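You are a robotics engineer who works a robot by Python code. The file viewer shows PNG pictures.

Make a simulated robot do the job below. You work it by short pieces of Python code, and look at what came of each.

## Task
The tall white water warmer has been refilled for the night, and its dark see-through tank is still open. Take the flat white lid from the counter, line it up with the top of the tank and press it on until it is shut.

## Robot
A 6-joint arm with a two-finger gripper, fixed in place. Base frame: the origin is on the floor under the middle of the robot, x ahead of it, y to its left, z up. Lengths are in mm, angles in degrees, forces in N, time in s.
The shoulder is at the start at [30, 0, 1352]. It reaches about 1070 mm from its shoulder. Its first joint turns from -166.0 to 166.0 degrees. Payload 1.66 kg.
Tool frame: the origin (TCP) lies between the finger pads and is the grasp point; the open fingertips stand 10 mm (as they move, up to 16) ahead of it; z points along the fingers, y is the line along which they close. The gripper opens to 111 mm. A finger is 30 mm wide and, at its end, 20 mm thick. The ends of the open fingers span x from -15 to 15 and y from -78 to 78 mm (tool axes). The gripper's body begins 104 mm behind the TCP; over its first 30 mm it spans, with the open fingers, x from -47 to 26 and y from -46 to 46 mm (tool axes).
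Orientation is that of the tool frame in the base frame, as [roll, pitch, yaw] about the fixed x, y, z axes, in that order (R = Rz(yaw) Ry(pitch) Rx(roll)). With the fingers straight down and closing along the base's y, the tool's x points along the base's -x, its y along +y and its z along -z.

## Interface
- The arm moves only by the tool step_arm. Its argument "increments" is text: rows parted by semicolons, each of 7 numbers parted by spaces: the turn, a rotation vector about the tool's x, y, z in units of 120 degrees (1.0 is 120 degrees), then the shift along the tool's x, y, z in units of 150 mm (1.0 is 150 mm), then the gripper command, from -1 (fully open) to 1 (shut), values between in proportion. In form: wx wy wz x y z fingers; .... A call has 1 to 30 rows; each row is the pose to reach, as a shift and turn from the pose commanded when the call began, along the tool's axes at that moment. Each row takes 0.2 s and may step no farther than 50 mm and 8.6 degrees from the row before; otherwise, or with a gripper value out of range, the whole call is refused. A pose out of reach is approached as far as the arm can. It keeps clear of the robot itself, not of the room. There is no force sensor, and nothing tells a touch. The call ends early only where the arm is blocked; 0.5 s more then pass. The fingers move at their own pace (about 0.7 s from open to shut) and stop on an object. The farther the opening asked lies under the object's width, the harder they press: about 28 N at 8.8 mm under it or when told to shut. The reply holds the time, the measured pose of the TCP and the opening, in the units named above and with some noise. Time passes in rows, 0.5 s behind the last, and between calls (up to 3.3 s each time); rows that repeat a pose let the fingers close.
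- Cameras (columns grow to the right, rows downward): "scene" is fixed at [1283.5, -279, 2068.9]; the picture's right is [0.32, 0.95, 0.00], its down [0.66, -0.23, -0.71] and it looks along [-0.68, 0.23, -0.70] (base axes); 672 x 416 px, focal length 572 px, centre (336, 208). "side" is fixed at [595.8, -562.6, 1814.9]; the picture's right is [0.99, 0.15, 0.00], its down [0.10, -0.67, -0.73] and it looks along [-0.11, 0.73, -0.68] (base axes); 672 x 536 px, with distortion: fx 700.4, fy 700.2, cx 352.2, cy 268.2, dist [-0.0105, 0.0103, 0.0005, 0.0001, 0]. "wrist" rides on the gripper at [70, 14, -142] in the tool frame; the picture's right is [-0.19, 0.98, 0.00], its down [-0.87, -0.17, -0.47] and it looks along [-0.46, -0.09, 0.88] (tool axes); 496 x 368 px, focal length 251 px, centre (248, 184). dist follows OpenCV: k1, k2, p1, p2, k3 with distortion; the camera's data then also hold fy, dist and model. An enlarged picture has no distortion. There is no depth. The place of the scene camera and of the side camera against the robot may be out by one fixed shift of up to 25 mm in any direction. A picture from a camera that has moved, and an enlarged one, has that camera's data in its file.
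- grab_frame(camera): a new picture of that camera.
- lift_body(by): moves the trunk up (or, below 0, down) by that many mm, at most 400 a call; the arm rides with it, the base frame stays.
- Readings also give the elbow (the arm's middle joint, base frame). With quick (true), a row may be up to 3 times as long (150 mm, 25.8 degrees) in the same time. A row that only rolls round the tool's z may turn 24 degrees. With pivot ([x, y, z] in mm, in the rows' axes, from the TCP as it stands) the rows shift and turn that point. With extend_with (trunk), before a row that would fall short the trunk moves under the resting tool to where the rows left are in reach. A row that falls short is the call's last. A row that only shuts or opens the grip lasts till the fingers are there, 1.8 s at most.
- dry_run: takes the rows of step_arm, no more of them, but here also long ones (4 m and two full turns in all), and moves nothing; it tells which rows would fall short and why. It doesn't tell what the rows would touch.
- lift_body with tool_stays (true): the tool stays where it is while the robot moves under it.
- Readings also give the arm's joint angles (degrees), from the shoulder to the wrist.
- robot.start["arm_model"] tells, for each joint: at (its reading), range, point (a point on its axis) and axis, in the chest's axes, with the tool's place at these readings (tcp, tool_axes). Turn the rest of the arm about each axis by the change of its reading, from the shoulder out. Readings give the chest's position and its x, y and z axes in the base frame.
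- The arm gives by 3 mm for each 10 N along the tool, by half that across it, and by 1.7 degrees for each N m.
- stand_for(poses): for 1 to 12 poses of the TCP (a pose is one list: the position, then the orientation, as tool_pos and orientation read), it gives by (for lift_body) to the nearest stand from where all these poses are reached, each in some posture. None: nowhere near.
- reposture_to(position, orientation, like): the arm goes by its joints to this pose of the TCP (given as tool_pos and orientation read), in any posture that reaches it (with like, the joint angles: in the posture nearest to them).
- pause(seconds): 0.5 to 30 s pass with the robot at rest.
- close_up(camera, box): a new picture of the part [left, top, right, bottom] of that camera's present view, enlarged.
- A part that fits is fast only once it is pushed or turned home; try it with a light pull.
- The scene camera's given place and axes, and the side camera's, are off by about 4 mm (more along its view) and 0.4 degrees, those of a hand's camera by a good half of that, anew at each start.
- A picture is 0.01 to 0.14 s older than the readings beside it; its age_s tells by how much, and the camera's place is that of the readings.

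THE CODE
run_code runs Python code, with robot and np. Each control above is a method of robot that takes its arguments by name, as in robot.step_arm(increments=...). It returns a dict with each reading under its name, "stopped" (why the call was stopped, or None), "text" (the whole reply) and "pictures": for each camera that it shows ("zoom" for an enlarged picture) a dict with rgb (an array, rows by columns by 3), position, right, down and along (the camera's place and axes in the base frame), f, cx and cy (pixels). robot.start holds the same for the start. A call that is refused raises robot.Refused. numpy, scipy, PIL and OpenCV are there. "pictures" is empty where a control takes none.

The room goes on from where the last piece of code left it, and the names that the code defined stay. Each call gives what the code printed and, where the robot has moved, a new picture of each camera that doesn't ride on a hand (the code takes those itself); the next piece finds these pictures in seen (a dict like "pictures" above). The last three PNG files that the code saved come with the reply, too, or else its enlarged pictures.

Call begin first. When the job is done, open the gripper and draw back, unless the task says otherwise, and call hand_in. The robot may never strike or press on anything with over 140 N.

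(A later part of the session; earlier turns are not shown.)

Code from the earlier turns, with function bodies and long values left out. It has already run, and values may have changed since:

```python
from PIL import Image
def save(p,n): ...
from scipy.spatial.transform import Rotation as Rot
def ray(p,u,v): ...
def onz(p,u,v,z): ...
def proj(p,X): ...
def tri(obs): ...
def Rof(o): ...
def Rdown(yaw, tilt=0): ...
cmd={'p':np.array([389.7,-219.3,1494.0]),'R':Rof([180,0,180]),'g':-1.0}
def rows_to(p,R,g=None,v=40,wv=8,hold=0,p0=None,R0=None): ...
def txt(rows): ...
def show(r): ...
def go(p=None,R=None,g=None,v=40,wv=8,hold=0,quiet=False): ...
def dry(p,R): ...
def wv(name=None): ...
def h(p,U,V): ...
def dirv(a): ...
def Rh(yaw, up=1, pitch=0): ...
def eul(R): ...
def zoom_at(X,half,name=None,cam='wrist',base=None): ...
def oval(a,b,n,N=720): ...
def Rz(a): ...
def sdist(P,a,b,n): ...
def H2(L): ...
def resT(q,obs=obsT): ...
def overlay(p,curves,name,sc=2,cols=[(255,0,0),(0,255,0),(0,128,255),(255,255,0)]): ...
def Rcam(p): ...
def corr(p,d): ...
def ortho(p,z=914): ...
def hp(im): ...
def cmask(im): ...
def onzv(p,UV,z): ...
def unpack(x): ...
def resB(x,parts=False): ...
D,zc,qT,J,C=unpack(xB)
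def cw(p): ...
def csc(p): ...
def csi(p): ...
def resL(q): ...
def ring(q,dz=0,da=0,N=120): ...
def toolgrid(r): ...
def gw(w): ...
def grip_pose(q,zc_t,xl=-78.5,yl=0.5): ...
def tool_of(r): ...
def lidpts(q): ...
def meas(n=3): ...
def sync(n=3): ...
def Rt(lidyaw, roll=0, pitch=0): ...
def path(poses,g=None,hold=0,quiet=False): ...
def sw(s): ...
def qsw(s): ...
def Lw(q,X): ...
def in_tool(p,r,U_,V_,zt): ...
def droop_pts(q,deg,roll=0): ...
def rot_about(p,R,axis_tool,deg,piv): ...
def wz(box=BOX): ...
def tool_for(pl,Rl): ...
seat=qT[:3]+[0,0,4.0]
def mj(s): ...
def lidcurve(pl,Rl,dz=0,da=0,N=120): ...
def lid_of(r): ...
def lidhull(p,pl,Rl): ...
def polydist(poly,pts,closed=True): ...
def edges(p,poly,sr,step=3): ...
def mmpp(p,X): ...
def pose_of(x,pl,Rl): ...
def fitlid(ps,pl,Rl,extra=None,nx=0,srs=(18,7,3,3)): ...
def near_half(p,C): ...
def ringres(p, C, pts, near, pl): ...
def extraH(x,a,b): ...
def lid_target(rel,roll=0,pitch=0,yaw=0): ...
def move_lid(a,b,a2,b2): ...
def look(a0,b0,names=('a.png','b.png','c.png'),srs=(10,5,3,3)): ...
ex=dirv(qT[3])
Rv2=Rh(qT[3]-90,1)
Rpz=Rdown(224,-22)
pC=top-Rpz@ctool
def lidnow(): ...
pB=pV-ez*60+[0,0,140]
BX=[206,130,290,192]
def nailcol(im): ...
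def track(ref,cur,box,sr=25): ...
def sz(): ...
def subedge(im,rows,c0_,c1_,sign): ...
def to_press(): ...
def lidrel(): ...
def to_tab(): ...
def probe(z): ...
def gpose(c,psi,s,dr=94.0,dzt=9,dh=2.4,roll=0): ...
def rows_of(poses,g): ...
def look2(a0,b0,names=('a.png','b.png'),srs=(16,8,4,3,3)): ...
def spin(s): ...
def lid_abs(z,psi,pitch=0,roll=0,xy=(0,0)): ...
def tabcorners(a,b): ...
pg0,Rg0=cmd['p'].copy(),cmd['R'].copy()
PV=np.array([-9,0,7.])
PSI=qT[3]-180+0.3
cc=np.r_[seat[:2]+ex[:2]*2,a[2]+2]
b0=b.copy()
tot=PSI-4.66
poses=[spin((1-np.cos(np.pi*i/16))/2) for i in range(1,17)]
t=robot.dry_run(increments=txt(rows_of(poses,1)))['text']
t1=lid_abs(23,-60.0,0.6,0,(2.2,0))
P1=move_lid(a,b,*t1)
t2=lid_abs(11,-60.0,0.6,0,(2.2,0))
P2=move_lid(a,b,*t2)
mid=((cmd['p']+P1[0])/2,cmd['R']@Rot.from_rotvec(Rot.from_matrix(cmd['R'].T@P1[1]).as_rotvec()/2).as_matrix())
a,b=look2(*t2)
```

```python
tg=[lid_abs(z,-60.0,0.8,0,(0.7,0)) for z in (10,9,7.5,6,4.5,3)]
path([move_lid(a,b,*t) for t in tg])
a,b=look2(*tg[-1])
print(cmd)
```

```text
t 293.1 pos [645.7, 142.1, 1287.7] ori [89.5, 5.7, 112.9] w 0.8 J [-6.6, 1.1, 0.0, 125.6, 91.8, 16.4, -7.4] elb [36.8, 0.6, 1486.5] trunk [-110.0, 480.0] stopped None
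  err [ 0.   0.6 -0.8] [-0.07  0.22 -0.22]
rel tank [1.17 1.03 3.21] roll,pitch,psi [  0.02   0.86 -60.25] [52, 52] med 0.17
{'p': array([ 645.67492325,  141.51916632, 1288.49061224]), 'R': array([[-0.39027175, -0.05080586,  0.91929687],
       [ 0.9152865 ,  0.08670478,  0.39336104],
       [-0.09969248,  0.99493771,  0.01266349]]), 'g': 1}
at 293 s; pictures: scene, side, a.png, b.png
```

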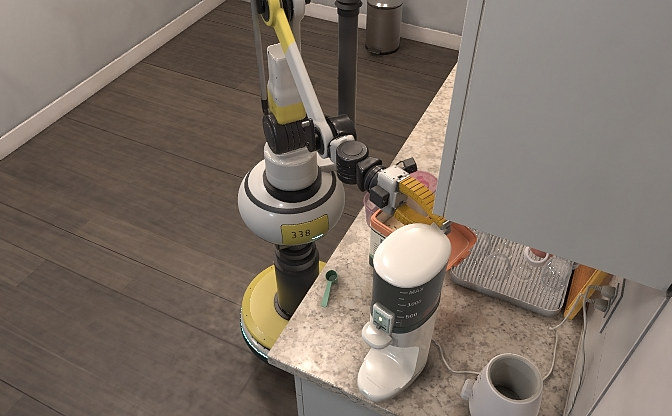

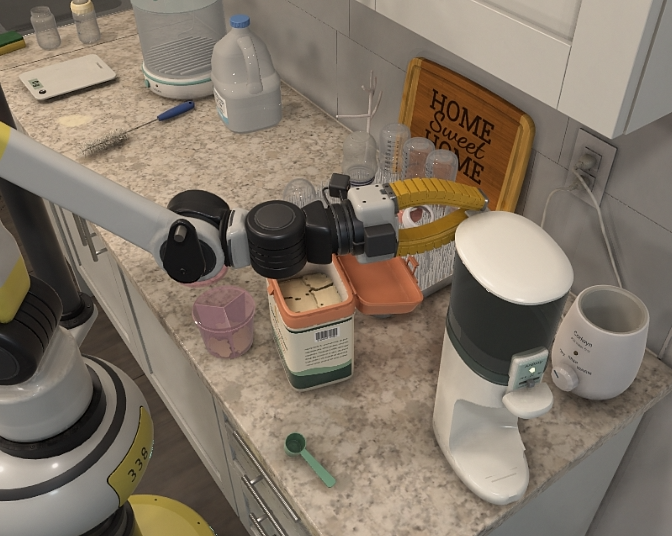

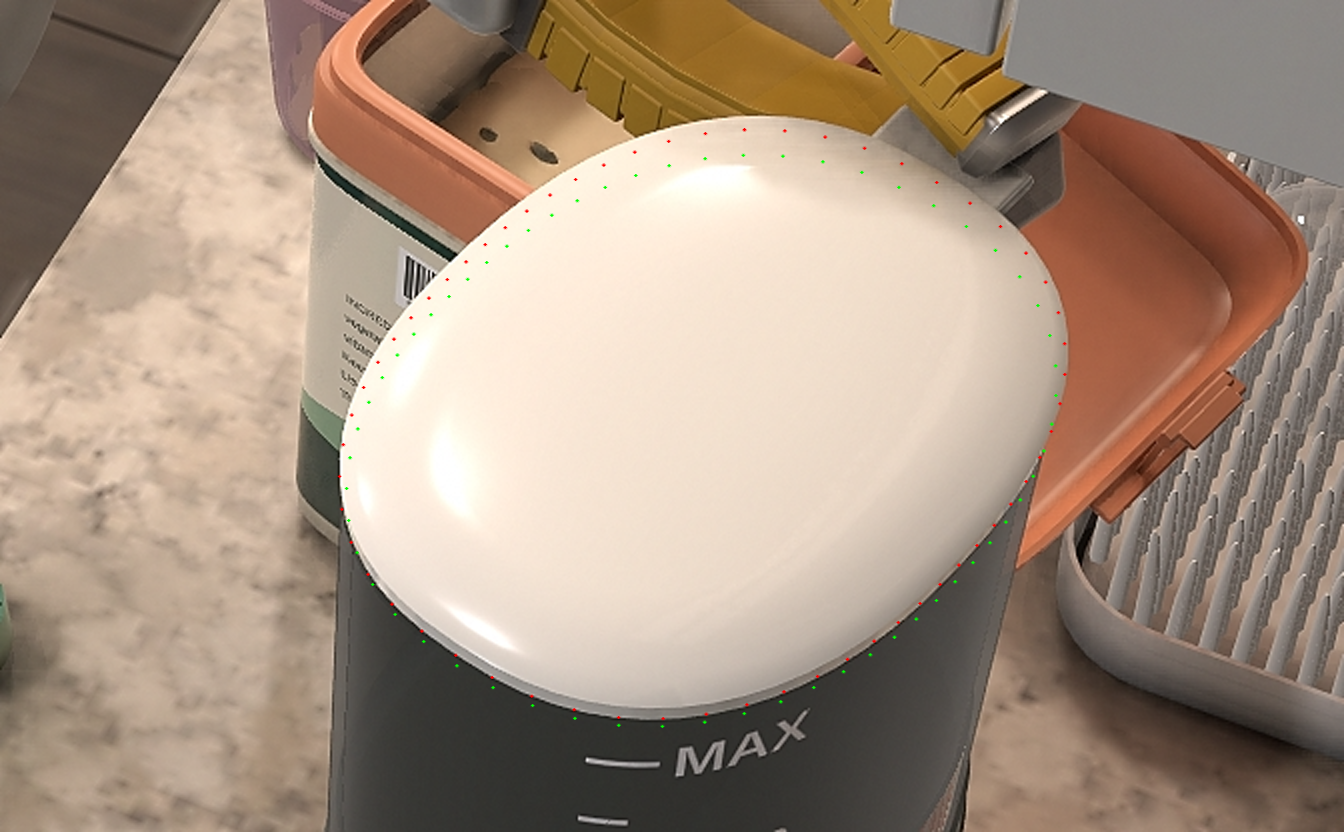

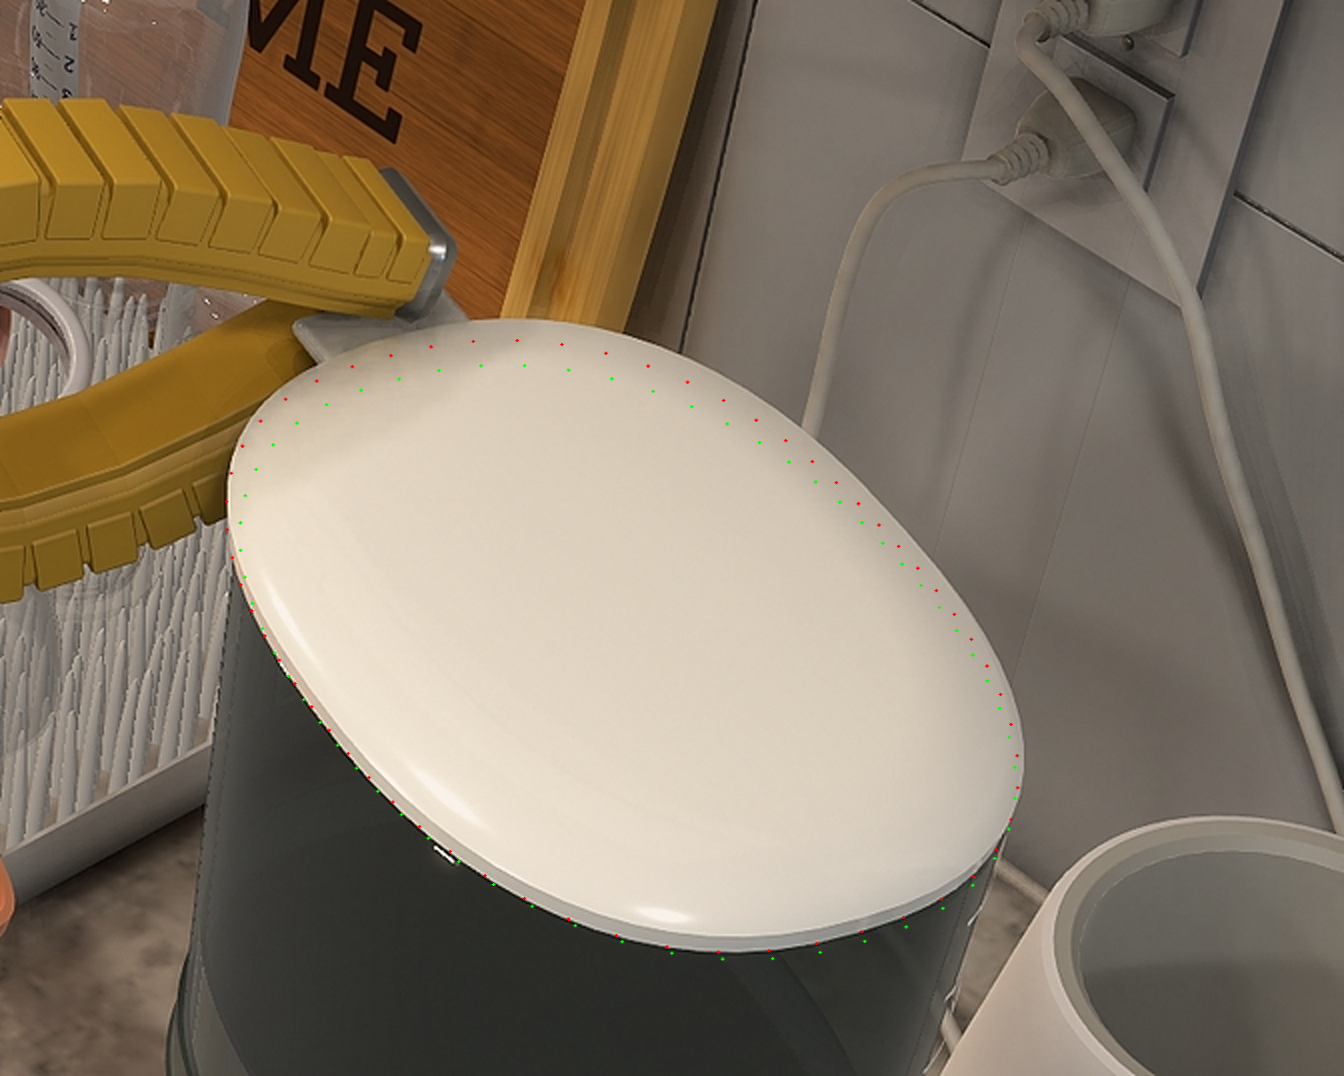

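```python
tg=[lid_abs(z,-60.3,0.3,0,(0.3,0.2)) for z in (2.2,1.2,0.2)]
path([move_lid(a,b,*t) for t in tg])
a,b=look2(*tg[-1])
print(cmd)
```

```text
t 293.8 pos [647.9, 141.3, 1284.3] ori [89.5, 6.2, 112.9] w 0.8 J [-6.6, 1.7, 0.0, 126.2, 91.9, 16.5, -8.2] elb [44.8, 1.7, 1486.5] trunk [-110.0, 480.0] stopped None
  err [ 1.   0.1 -0.3] [-0.03  0.29 -0.17]
rel tank [ 0.34 -0.57  0.97] roll,pitch,psi [ -0.05   0.29 -60.16] [50, 52] med 0.16
{'p': array([ 646.89440144,  141.23586518, 1284.5654196 ]), 'R': array([[-0.38895261, -0.05530276,  0.91959636],
       [ 0.91474083,  0.0953368 ,  0.39263228],
       [-0.10938502,  0.99390769,  0.0135062 ]]), 'g': 1}
at 294 s; pictures: scene, side, a.png, b.png
```

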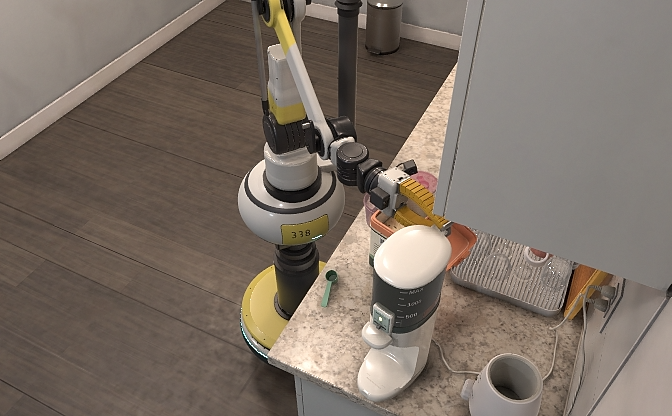

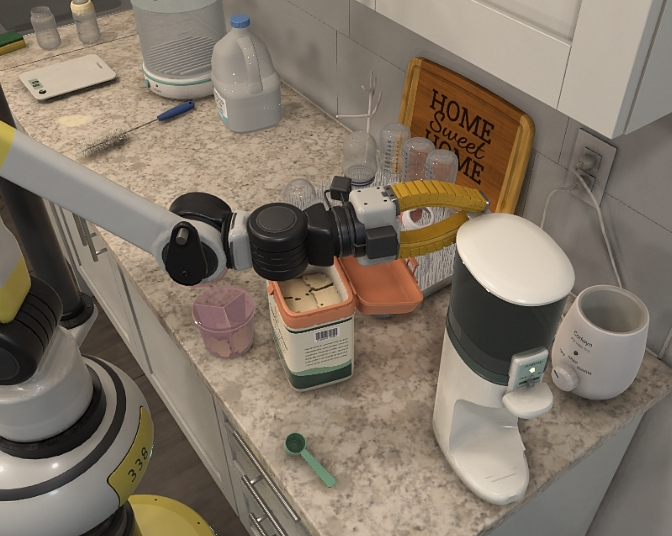

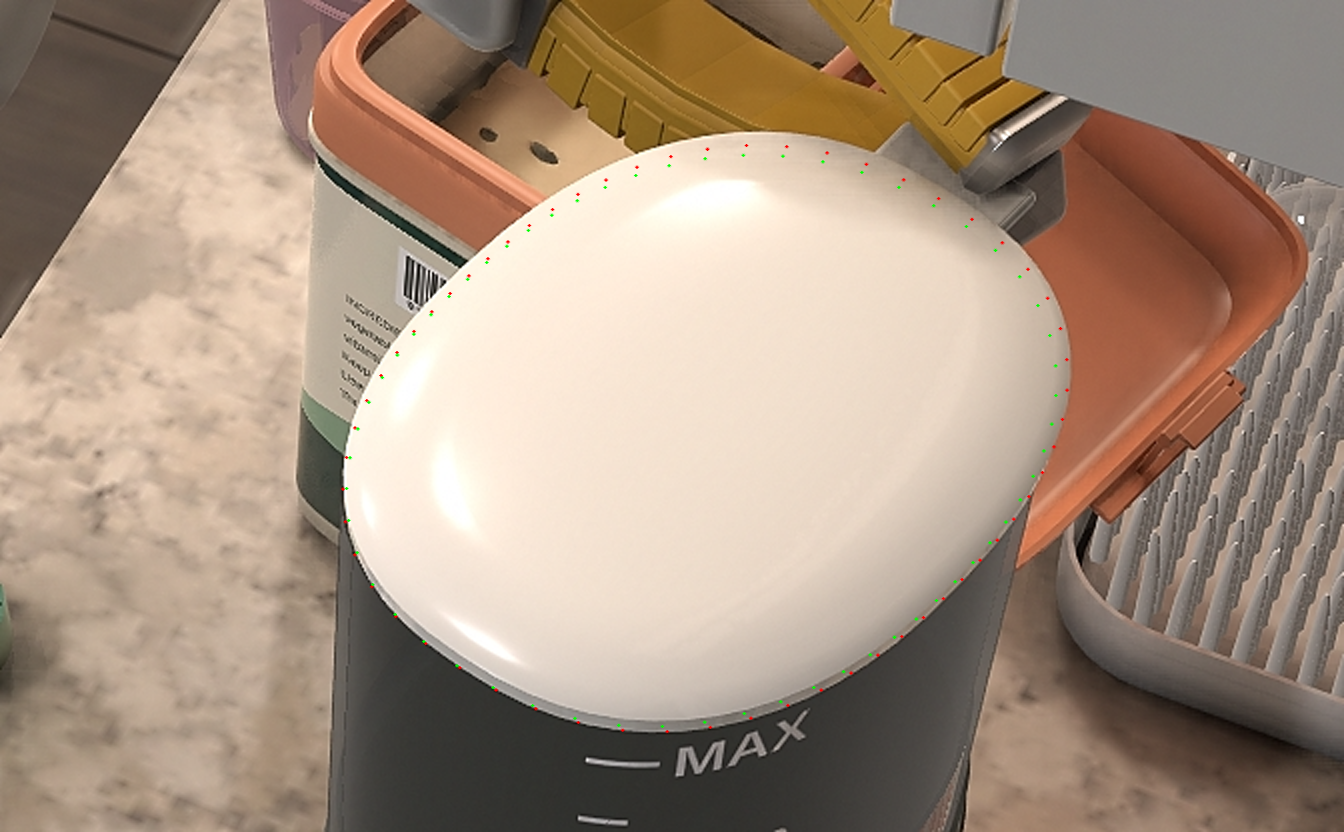

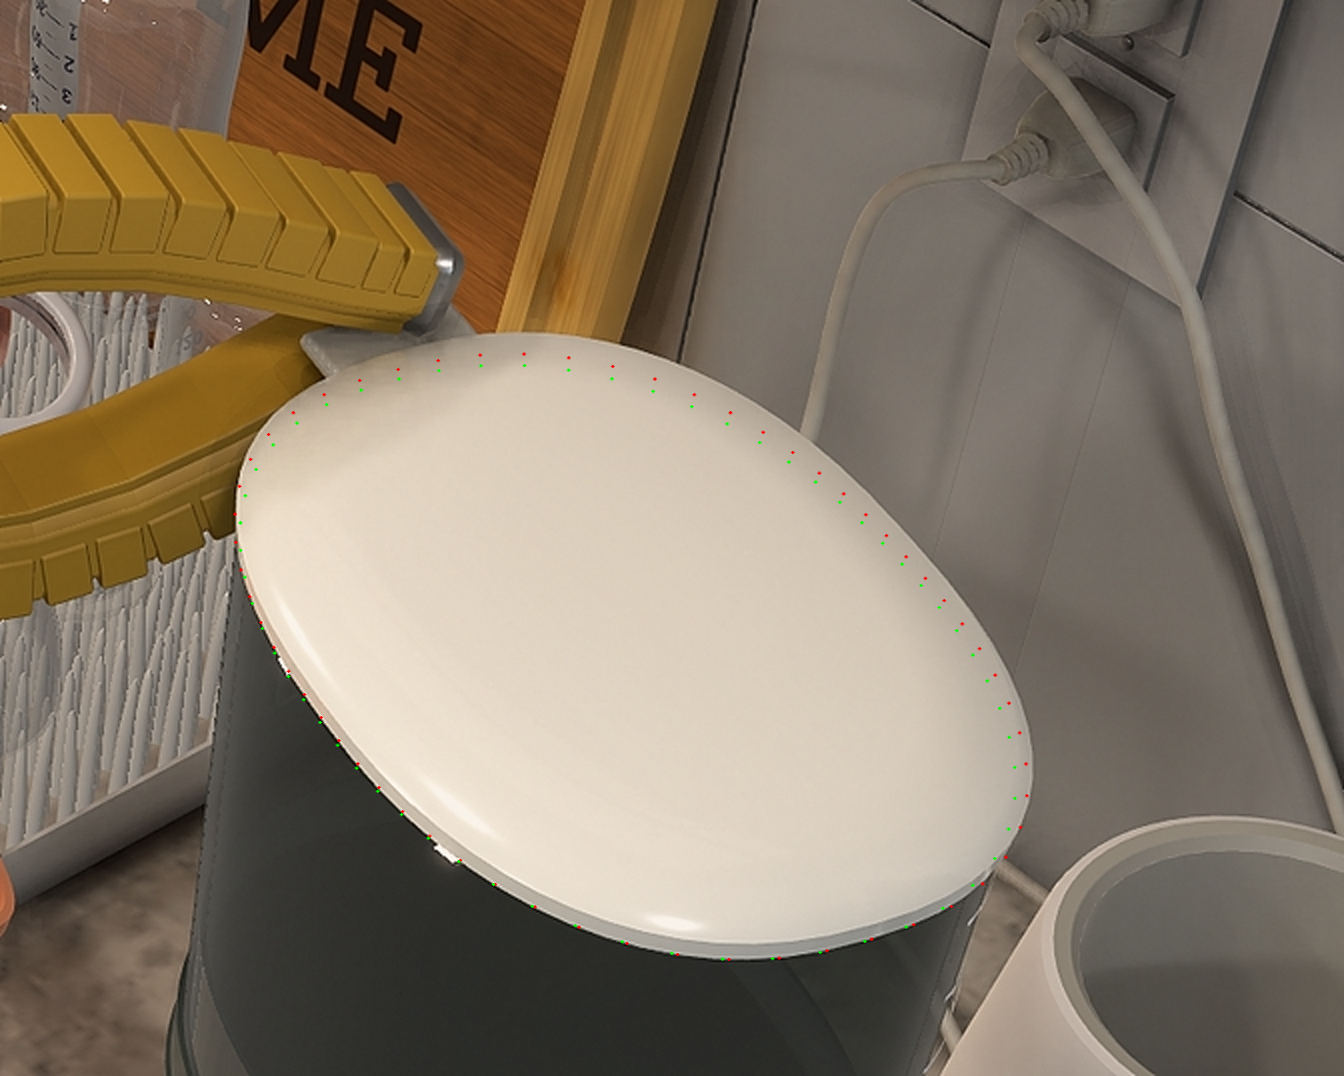

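```python
p1,R1=rot_about(cmd['p']+np.array([0,0,-0.5]),cmd['R'],[0,0,1],+2,PV)
print(p1,R1)
go(p1,R1,g=1)
go(p1,R1,g=gw(20),hold=4)
a,b=look2(*lid_abs(0.5,-60.3,0,0,(0,0)))
```

```text
[ 646.87916355  141.26079492 1284.37820121] [[-0.39064571 -0.04169482  0.91959636]
 [ 0.9175108   0.06335473  0.39263228]
 [-0.07463151  0.99711971  0.0135062 ]]
t 294.4 pos [647.7, 141.3, 1283.8] ori [89.2, 4.5, 112.8] w 0.8 J [-6.6, 1.9, 0.0, 126.5, 92.8, 16.4, -7.2] elb [39.6, 1.0, 1488.1] trunk [-110.0, 480.0] stopped None
  err [ 0.8  0.  -0.6] [-0.19 -0.11 -0.26]
t 296.0 pos [647.7, 141.2, 1283.9] ori [89.2, 4.5, 112.8] w 20.8 J [-6.6, 1.8, 0.0, 126.5, 92.8, 16.4, -7.1] elb [39.6, 1.0, 1488.1] trunk [-110.0, 480.0] stopped None
  err [ 0.8 -0.1 -0.5] [-0.19 -0.11 -0.26]
rel tank [ 0.19 -0.35  0.52] roll,pitch,psi [  0.29   0.15 -60.14] [48, 53] med 0.12
at 296 s; pictures: scene, side, a.png, b.png
```

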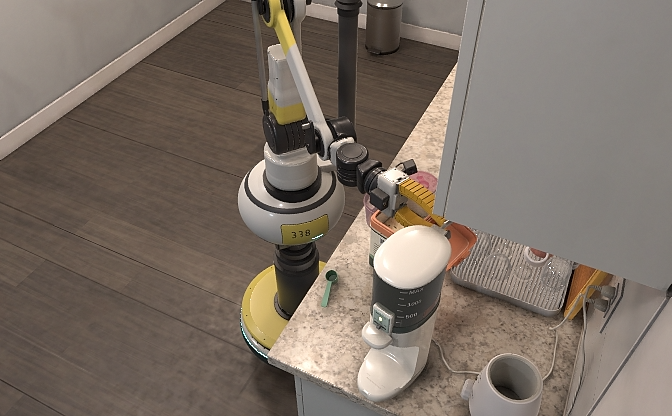

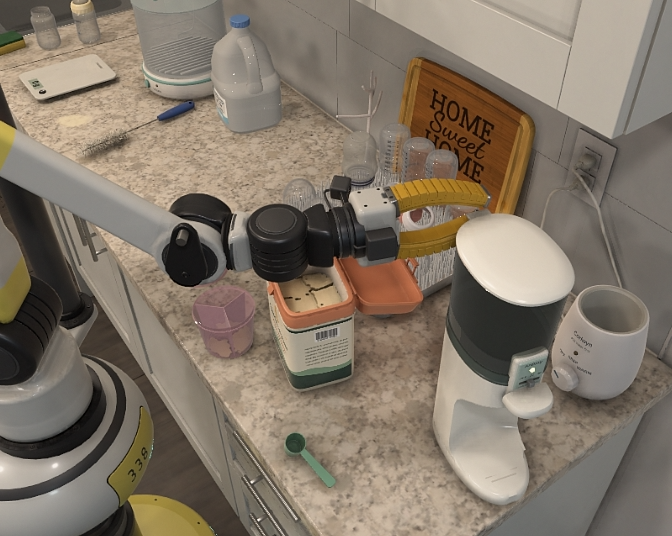

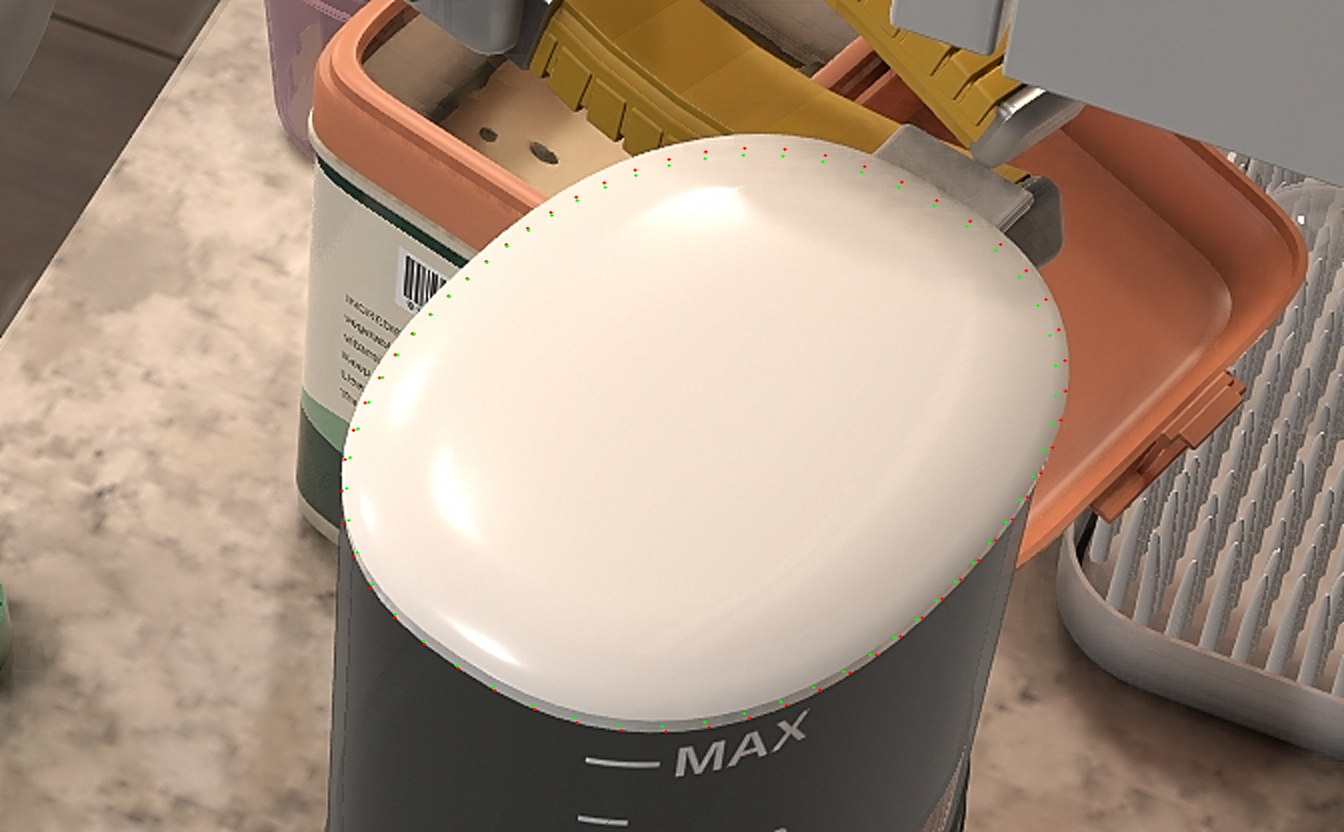

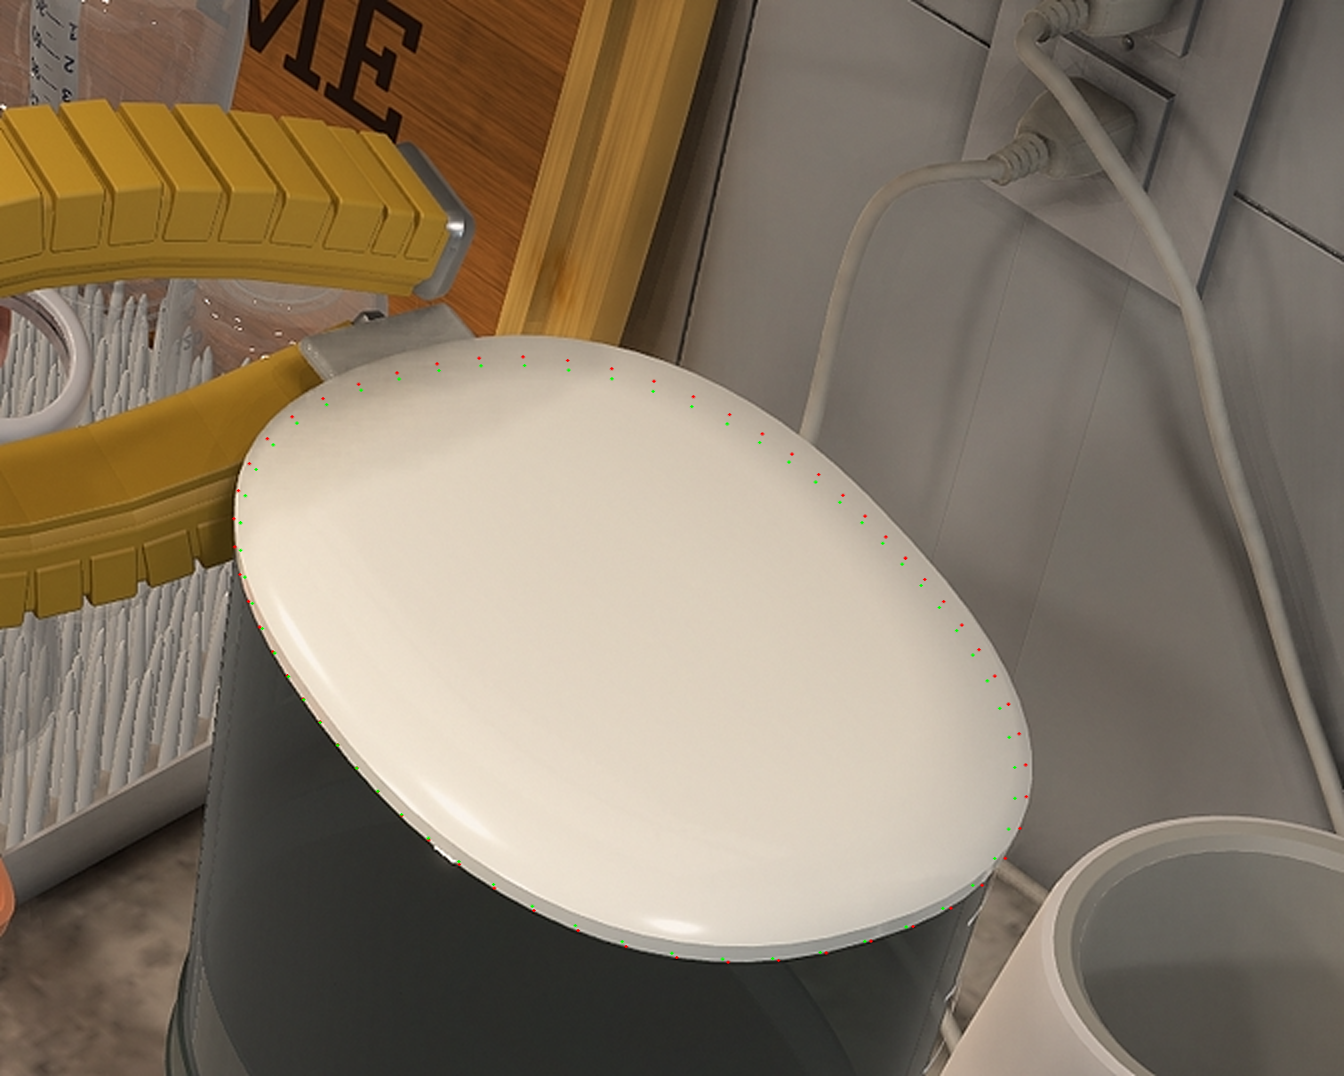

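```python
pTabB=cmd['p'].copy(); RTabB=cmd['R'].copy()
p=cmd['p']+dirv(116)*25
go(p,cmd['R'])
p2=p-dirv(23)*70
go(p2,Rh(23.6,1))
p3=p2+np.array([0,0,95])
go(p3,Rh(23.6,1))
print(lidrel())
print(Rpz,pC)
```

```text
t 296.7 pos [637.5, 163.8, 1284.0] ori [89.1, 4.6, 112.8] w 20.8 J [-10.2, 0.7, 0.0, 126.6, 93.5, 12.7, -7.9] elb [33.2, -1.0, 1488.1] trunk [-110.0, 480.0] stopped None
  err [ 1.6  0.1 -0.4] [-0.25 -0.24 -0.25]
t 297.6 pos [571.8, 136.5, 1284.1] ori [90.2, -0.1, 113.7] w 20.8 J [-6.6, -10.7, 0.0, 124.6, 89.7, 17.1, 0.3] elb [-37.2, -9.5, 1480.1] trunk [-110.0, 480.0] stopped None
  err [ 0.3  0.1 -0.3] [0.01 0.22 0.1 ]
t 298.6 pos [571.8, 137.0, 1378.8] ori [90.4, 0.0, 113.6] w 20.8 J [-6.6, -18.7, 0.0, 104.5, 88.8, 17.1, 1.1] elb [-90.3, -12.0, 1467.7] trunk [-110.0, 480.0] stopped None
  err [ 0.3  0.6 -0.6] [-0.16  0.37 -0.  ]
[ 0.2  -0.38  0.51 -0.29 -0.13  0.31]
[[-0.66696025 -0.69465837  0.26946943]
 [-0.64407603  0.7193398   0.26022361]
 [-0.37460659  0.         -0.92718385]] [ 699.36058994   64.41142324 1309.30635861]
at 299 s; pictures: scene, side, 784_zoom.png, 786_zoom.png
```

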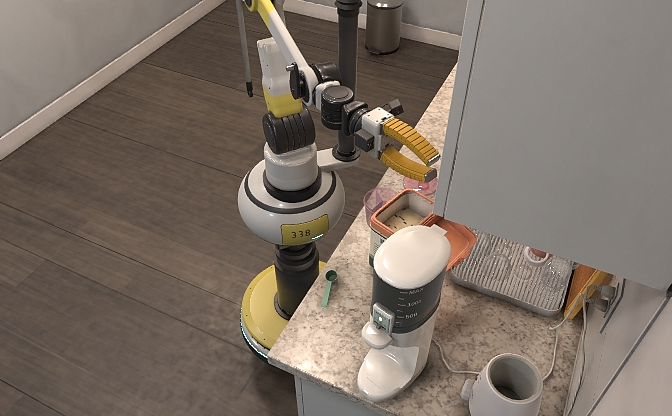

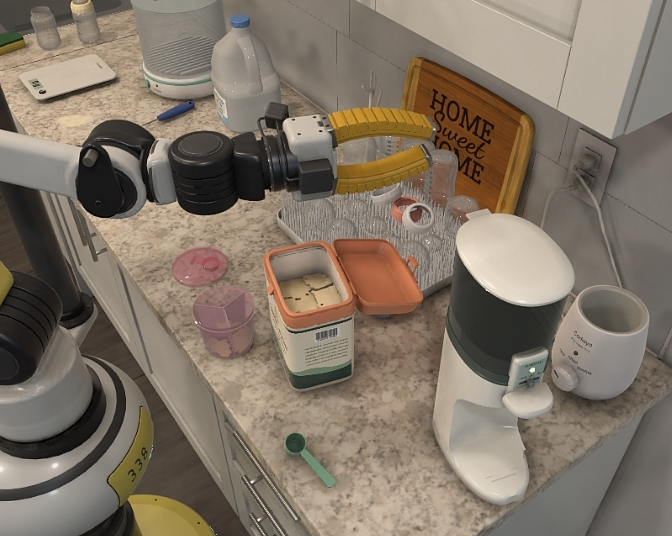

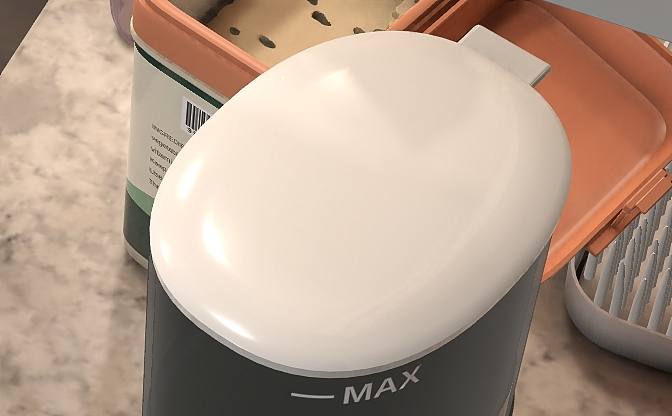

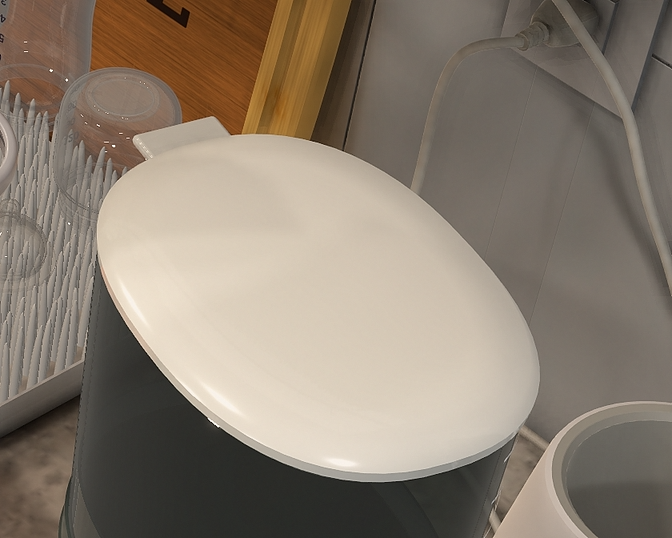

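```python
print(BX)
go([600,-40,1380],Rh(10,1),g=1)
```

```text
[206, 130, 290, 192]
t 300.2 pos [597.4, -40.0, 1379.2] ori [90.1, -0.1, 100.0] w 0.1 J [14.5, -15.3, 0.0, 105.7, 89.7, 24.5, 0.3] elb [-66.8, 26.3, 1472.5] trunk [-110.0, 480.0] stopped None
  err [-2.6  0.  -0.8] [0.08 0.12 0.  ]
at 300 s; pictures: scene, side
```

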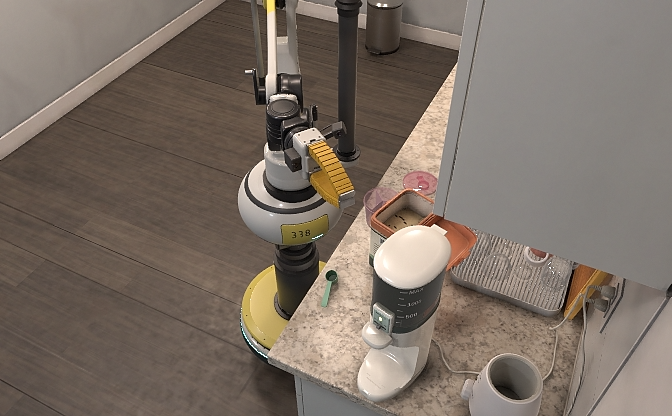

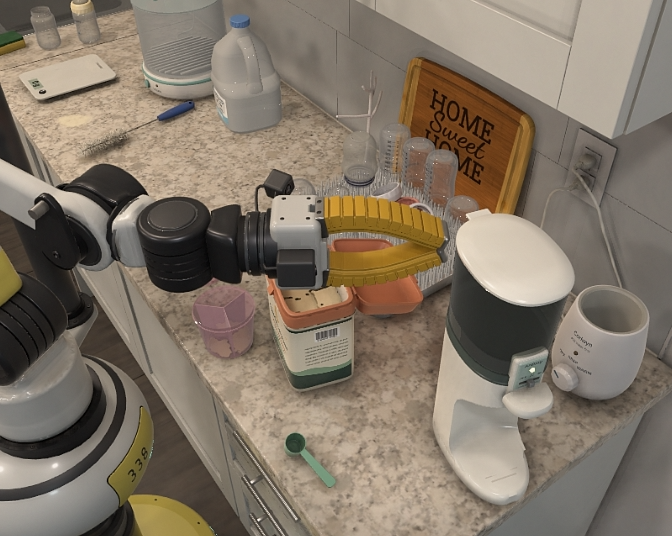

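```python
r=robot.lift_body(by=120); cmd['p'][2]+=120; show(r)
print(pB,Rv2)
print(dry(np.array([620,-40,1380.]),Rpz))
print(Rot.from_matrix(cmd['R'].T@Rpz).as_rotvec(degrees=True))
```

```text
t 302.2 pos [600.4, -39.9, 1499.7] ori [90.1, -0.1, 100.0] w 0.1 J [14.4, -15.4, 0.0, 105.3, 89.7, 24.4, 0.4] elb [-63.5, 27.3, 1592.6] trunk [-230.0, 360.0] stopped None
[ 648.33154804  -95.58280139 1406.61883815] [[-0.49380521  0.          0.86957255]
 [ 0.86957255  0.          0.49380521]
 [ 0.          1.          0.        ]]
every row is in reach
None
[ 29.35406716  78.02531632 -96.01282743]
at 302 s; pictures: scene, side
```

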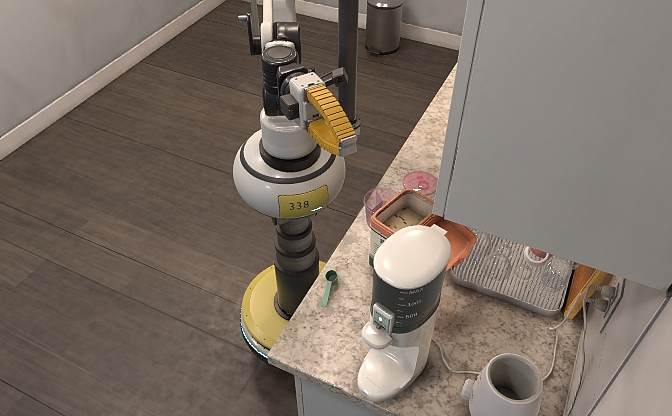

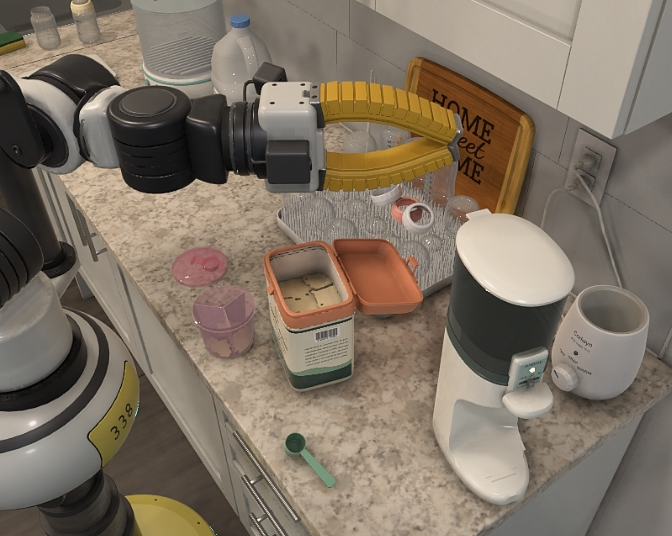

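```python
go([620,-40,1380],Rpz,g=1,wv=7)
go(pC+[0,0,16]-dirv(44)*40,Rpz,v=25,quiet=True)
go(pC+[0,0,8],Rpz,v=10,hold=1)
s_,d_=lidnow()
```

```text
t 306.4 pos [620.8, -39.3, 1380.4] ori [-179.9, 21.8, -135.8] w 0.1 J [11.3, 13.6, 0.0, 87.2, 18.2, 77.7, -57.5] elb [117.3, -14.3, 1594.8] trunk [-230.0, 360.0] stopped None
  err [0.8 0.7 0.4] [-0.21  0.08  0.16]
t 309.3 pos [698.4, 63.0, 1318.2] ori [-179.9, 22.0, -135.9] w 0.1 J [0.0, 24.8, 0.0, 93.6, 15.6, 74.4, -46.2] elb [187.8, -1.2, 1569.0] trunk [-230.0, 360.0] stopped None
  err [-1.  -1.4  0.9] [-0.07 -0.06  0.06]
   lid [ 0.21 -0.38  0.44] [-0.25 -0.07  0.35]
at 309 s; pictures: scene, side, 797_zoom.png, 799_zoom.png
```

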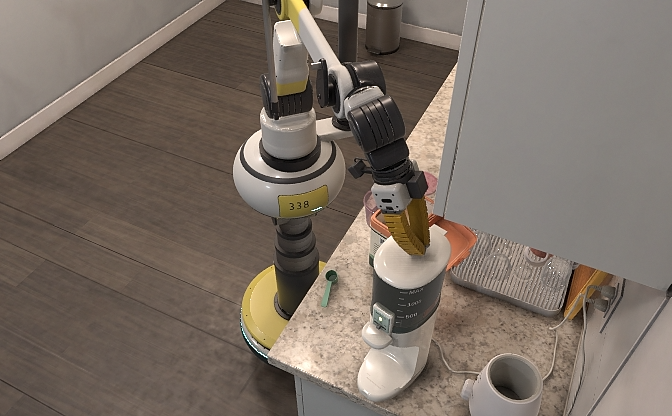

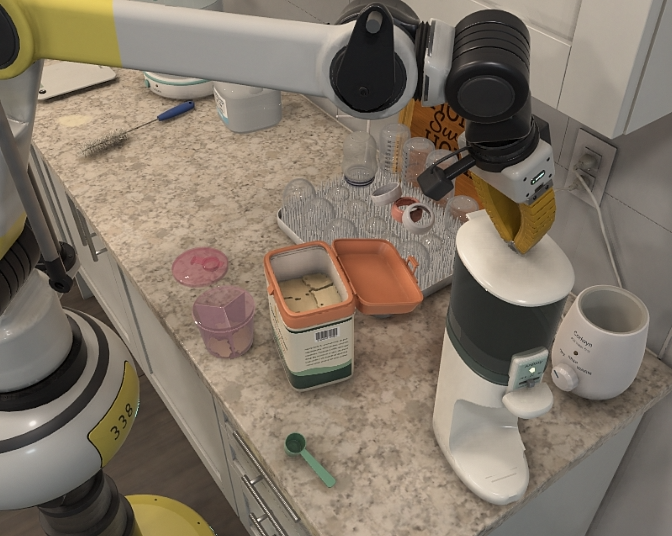

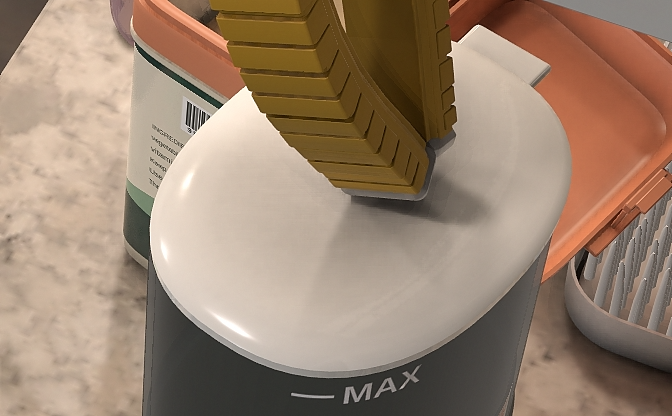

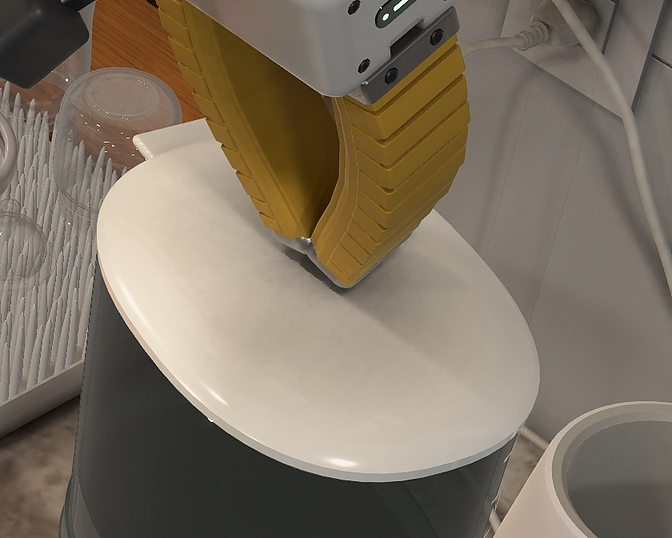

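```python
def pp(dz): return pC+np.array([0,0,dz])+dirv(44)*0.17*(2-dz)
for dz in (2,-2,-6,-10,-14,-17):
    r=go(pp(dz),Rpz,v=3,hold=1,quiet=True)
    e=np.array(r['tool_pos'])-pp(dz)
    print(dz,np.round(r['tool_pos'],1),np.round(e,1),np.round(r['orientation'],1),r['stopped'])
    s_,d_=lidnow()
    if r['stopped']: break
```

```text
2 [ 699.5   64.9 1311.6] [0.1 0.5 0.3] [-179.9   22.  -135.9] None
   lid [ 0.21 -0.4   0.42] [-0.29 -0.05  0.32]
-2 [ 698.6   63.6 1308.8] [-1.2 -1.3  1.5] [-179.9   22.  -135.9] None
   lid [ 0.22 -0.36  0.42] [-0.28 -0.04  0.35]
-6 [ 700.1   64.9 1308.1] [-0.2 -0.5  4.8] [-179.9   21.9 -135.9] None
   lid [ 0.27 -0.34  0.4 ] [-0.28 -0.05  0.31]
-10 [ 701.    63.7 1305.6] [ 0.2 -2.1  6.3] [-179.8   21.9 -135.9] None
   lid [0.4  0.05 0.47] [-0.31 -0.03  0.35]
-14 [ 699.4   65.2 1306.2] [-1.9 -1.1 10.9] [-179.8   21.8 -135.9] None
   lid [0.52 0.33 0.54] [-0.36 -0.02  0.41]
-17 [ 699.4   64.2 1305.2] [-2.3 -2.5 12.9] [-179.8   21.7 -135.8] None
   lid [0.57 0.59 0.51] [-0.4  -0.01  0.41]
at 314 s; pictures: scene, side, 825_zoom.png, 828_zoom.png, 830_zoom.png
```

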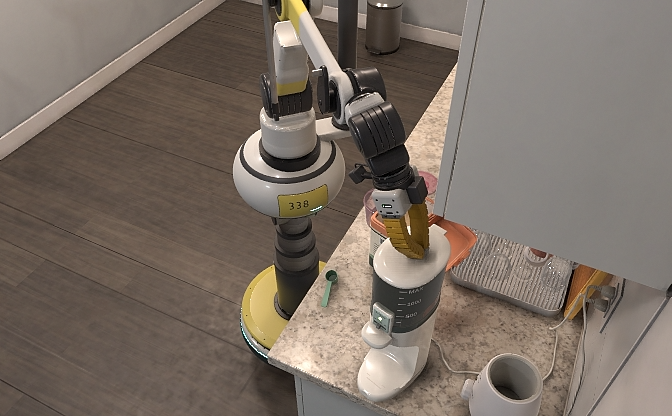

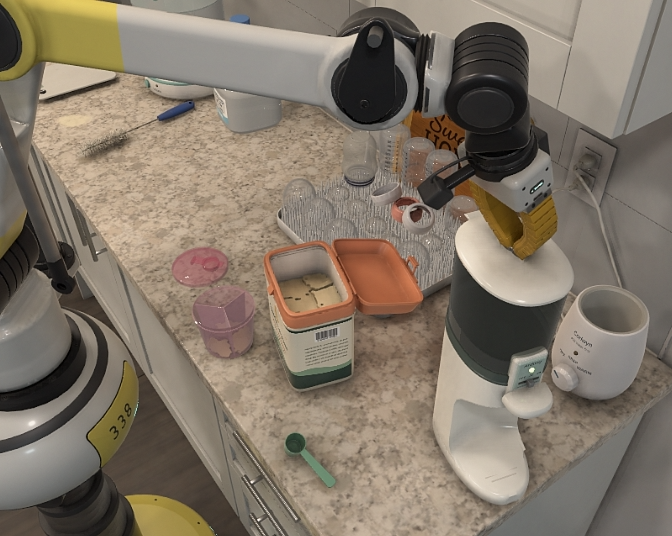

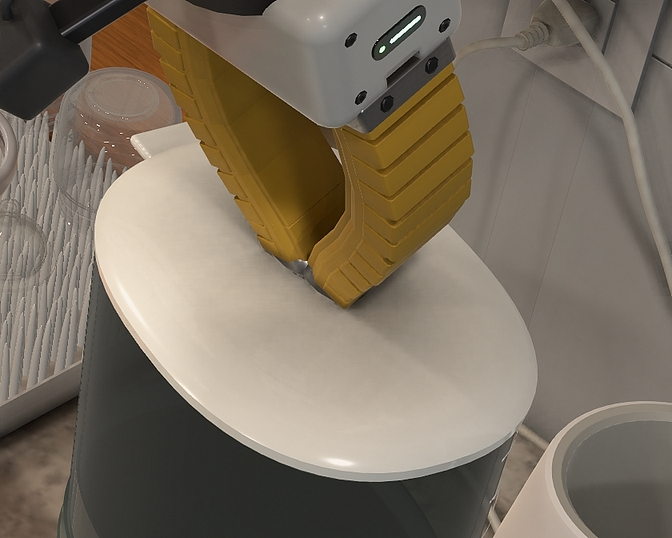

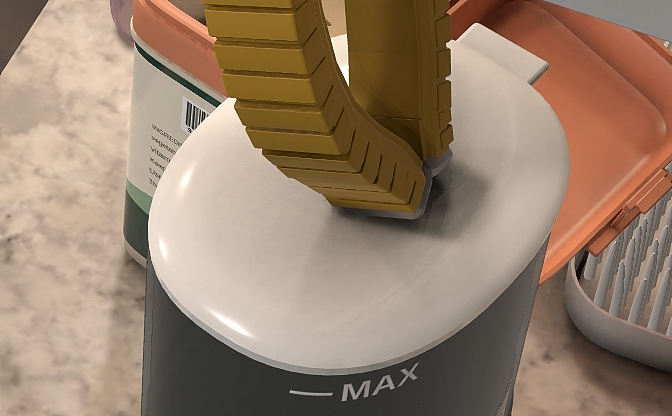

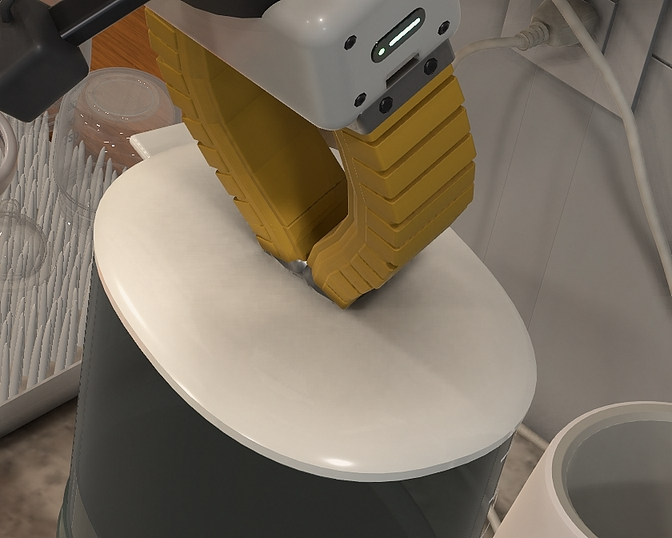

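```python
path([(pp(dz),Rpz) for dz in (-14,-11,-8,-5,-2,1,4,8,12)])
s_,d_=lidnow()
go(pC+[0,0,16]-dirv(44)*40,Rpz,v=15,quiet=True)
go([620,-40,1380],Rpz,v=25,quiet=True)
go([600,-40,1500],Rh(10,1),g=gw(24),wv=7)
r=robot.lift_body(by=-120); cmd['p'][2]-=120; show(r)
go(p3,Rh(23.6,1))
```

```text
t 316.2 pos [697.9, 64.2, 1321.4] ori [-179.9, 22.0, -135.8] w 0.1 J [0.1, 24.4, 0.0, 93.1, 15.6, 74.4, -46.4] elb [186.1, 2.3, 1570.1] trunk [-230.0, 360.0] stopped None
  err [-0.2  1.   0.1] [-0.07 -0.06  0.16]
   lid [ 0.26 -0.32  0.44] [-0.29 -0.06  0.33]
t 323.0 pos [600.0, -38.9, 1498.6] ori [89.9, 0.1, 99.9] w 24.8 J [14.4, -15.3, 0.0, 105.6, 90.0, 24.4, -0.1] elb [-63.8, 25.2, 1590.4] trunk [-230.0, 360.0] stopped None
  err [ 0.   1.1 -1.4] [-0.08 -0.12 -0.1 ]
t 325.0 pos [599.3, -40.2, 1381.2] ori [89.9, 0.1, 99.9] w 24.8 J [14.5, -15.3, 0.0, 105.7, 90.0, 24.5, -0.1] elb [-67.6, 24.5, 1475.0] trunk [-110.0, 480.0] stopped None
t 326.4 pos [570.9, 137.7, 1378.7] ori [90.1, 0.1, 113.2] w 24.8 J [-7.0, -18.8, 0.0, 104.7, 89.8, 16.3, 0.2] elb [-89.9, -15.8, 1469.4] trunk [-110.0, 480.0] stopped None
  err [-0.6  1.3 -0.7] [-0.13  0.05 -0.4 ]
at 326 s; pictures: scene, side, 834_zoom.png, 836_zoom.png
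```

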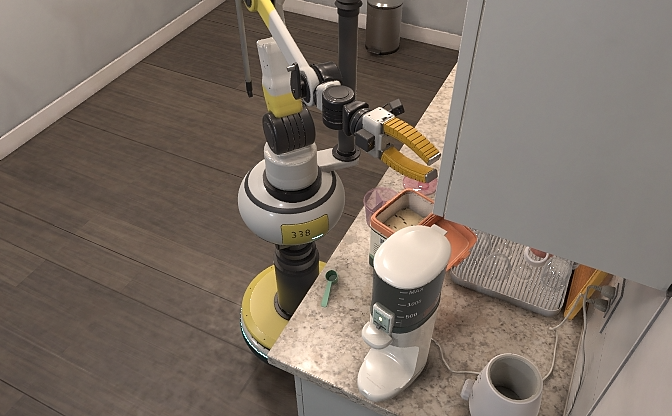

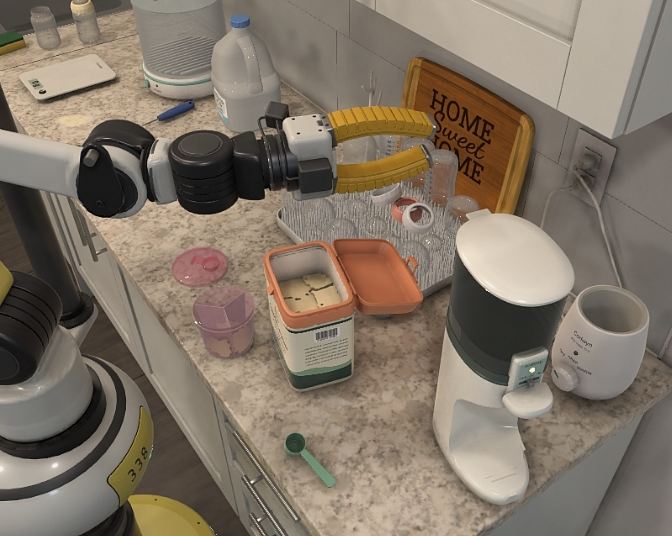

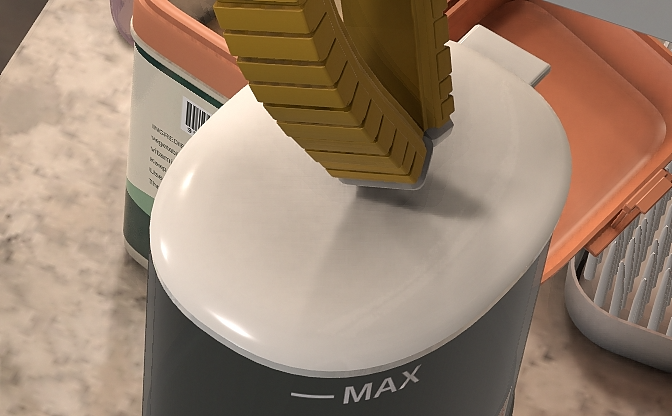

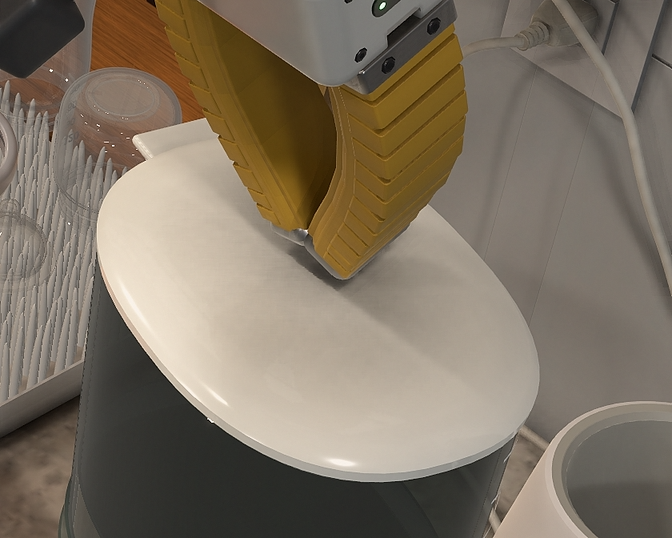

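```python
RB=Rh(23.6,1)
go(p2+[0,0,1],RB,v=25,quiet=True)
pk=np.array([pTabB[0],pTabB[1],1286.0])+dirv(116)*1.5
go(pk+dirv(116)*20,RB,v=20,quiet=True)
go(pk,RB,v=6,hold=1)
s_,d_=lidnow()
z=wz(BX); Image.fromarray(z['rgb']).resize((992,736),Image.BICUBIC).save('w1.png')
p=robot.grab_frame(camera='wrist')['pictures']['wrist']; Image.fromarray(p['rgb']).resize((992,736),Image.BICUBIC).save('w0.png')
Image.fromarray(d_['rgb']).save('d.png')
```

```text
t 329.9 pos [646.9, 144.3, 1285.5] ori [90.1, 0.2, 113.6] w 24.8 J [-6.3, 1.3, 0.0, 125.6, 89.8, 17.3, 0.1] elb [38.0, 1.0, 1487.5] trunk [-110.0, 480.0] stopped None
  err [ 0.7  1.7 -0.5] [-0.22  0.01 -0.  ]
   lid [ 0.23 -0.3   0.53] [-0.28 -0.12  0.3 ]
at 330 s; pictures: scene, side, w1.png, w0.png, d.png
```

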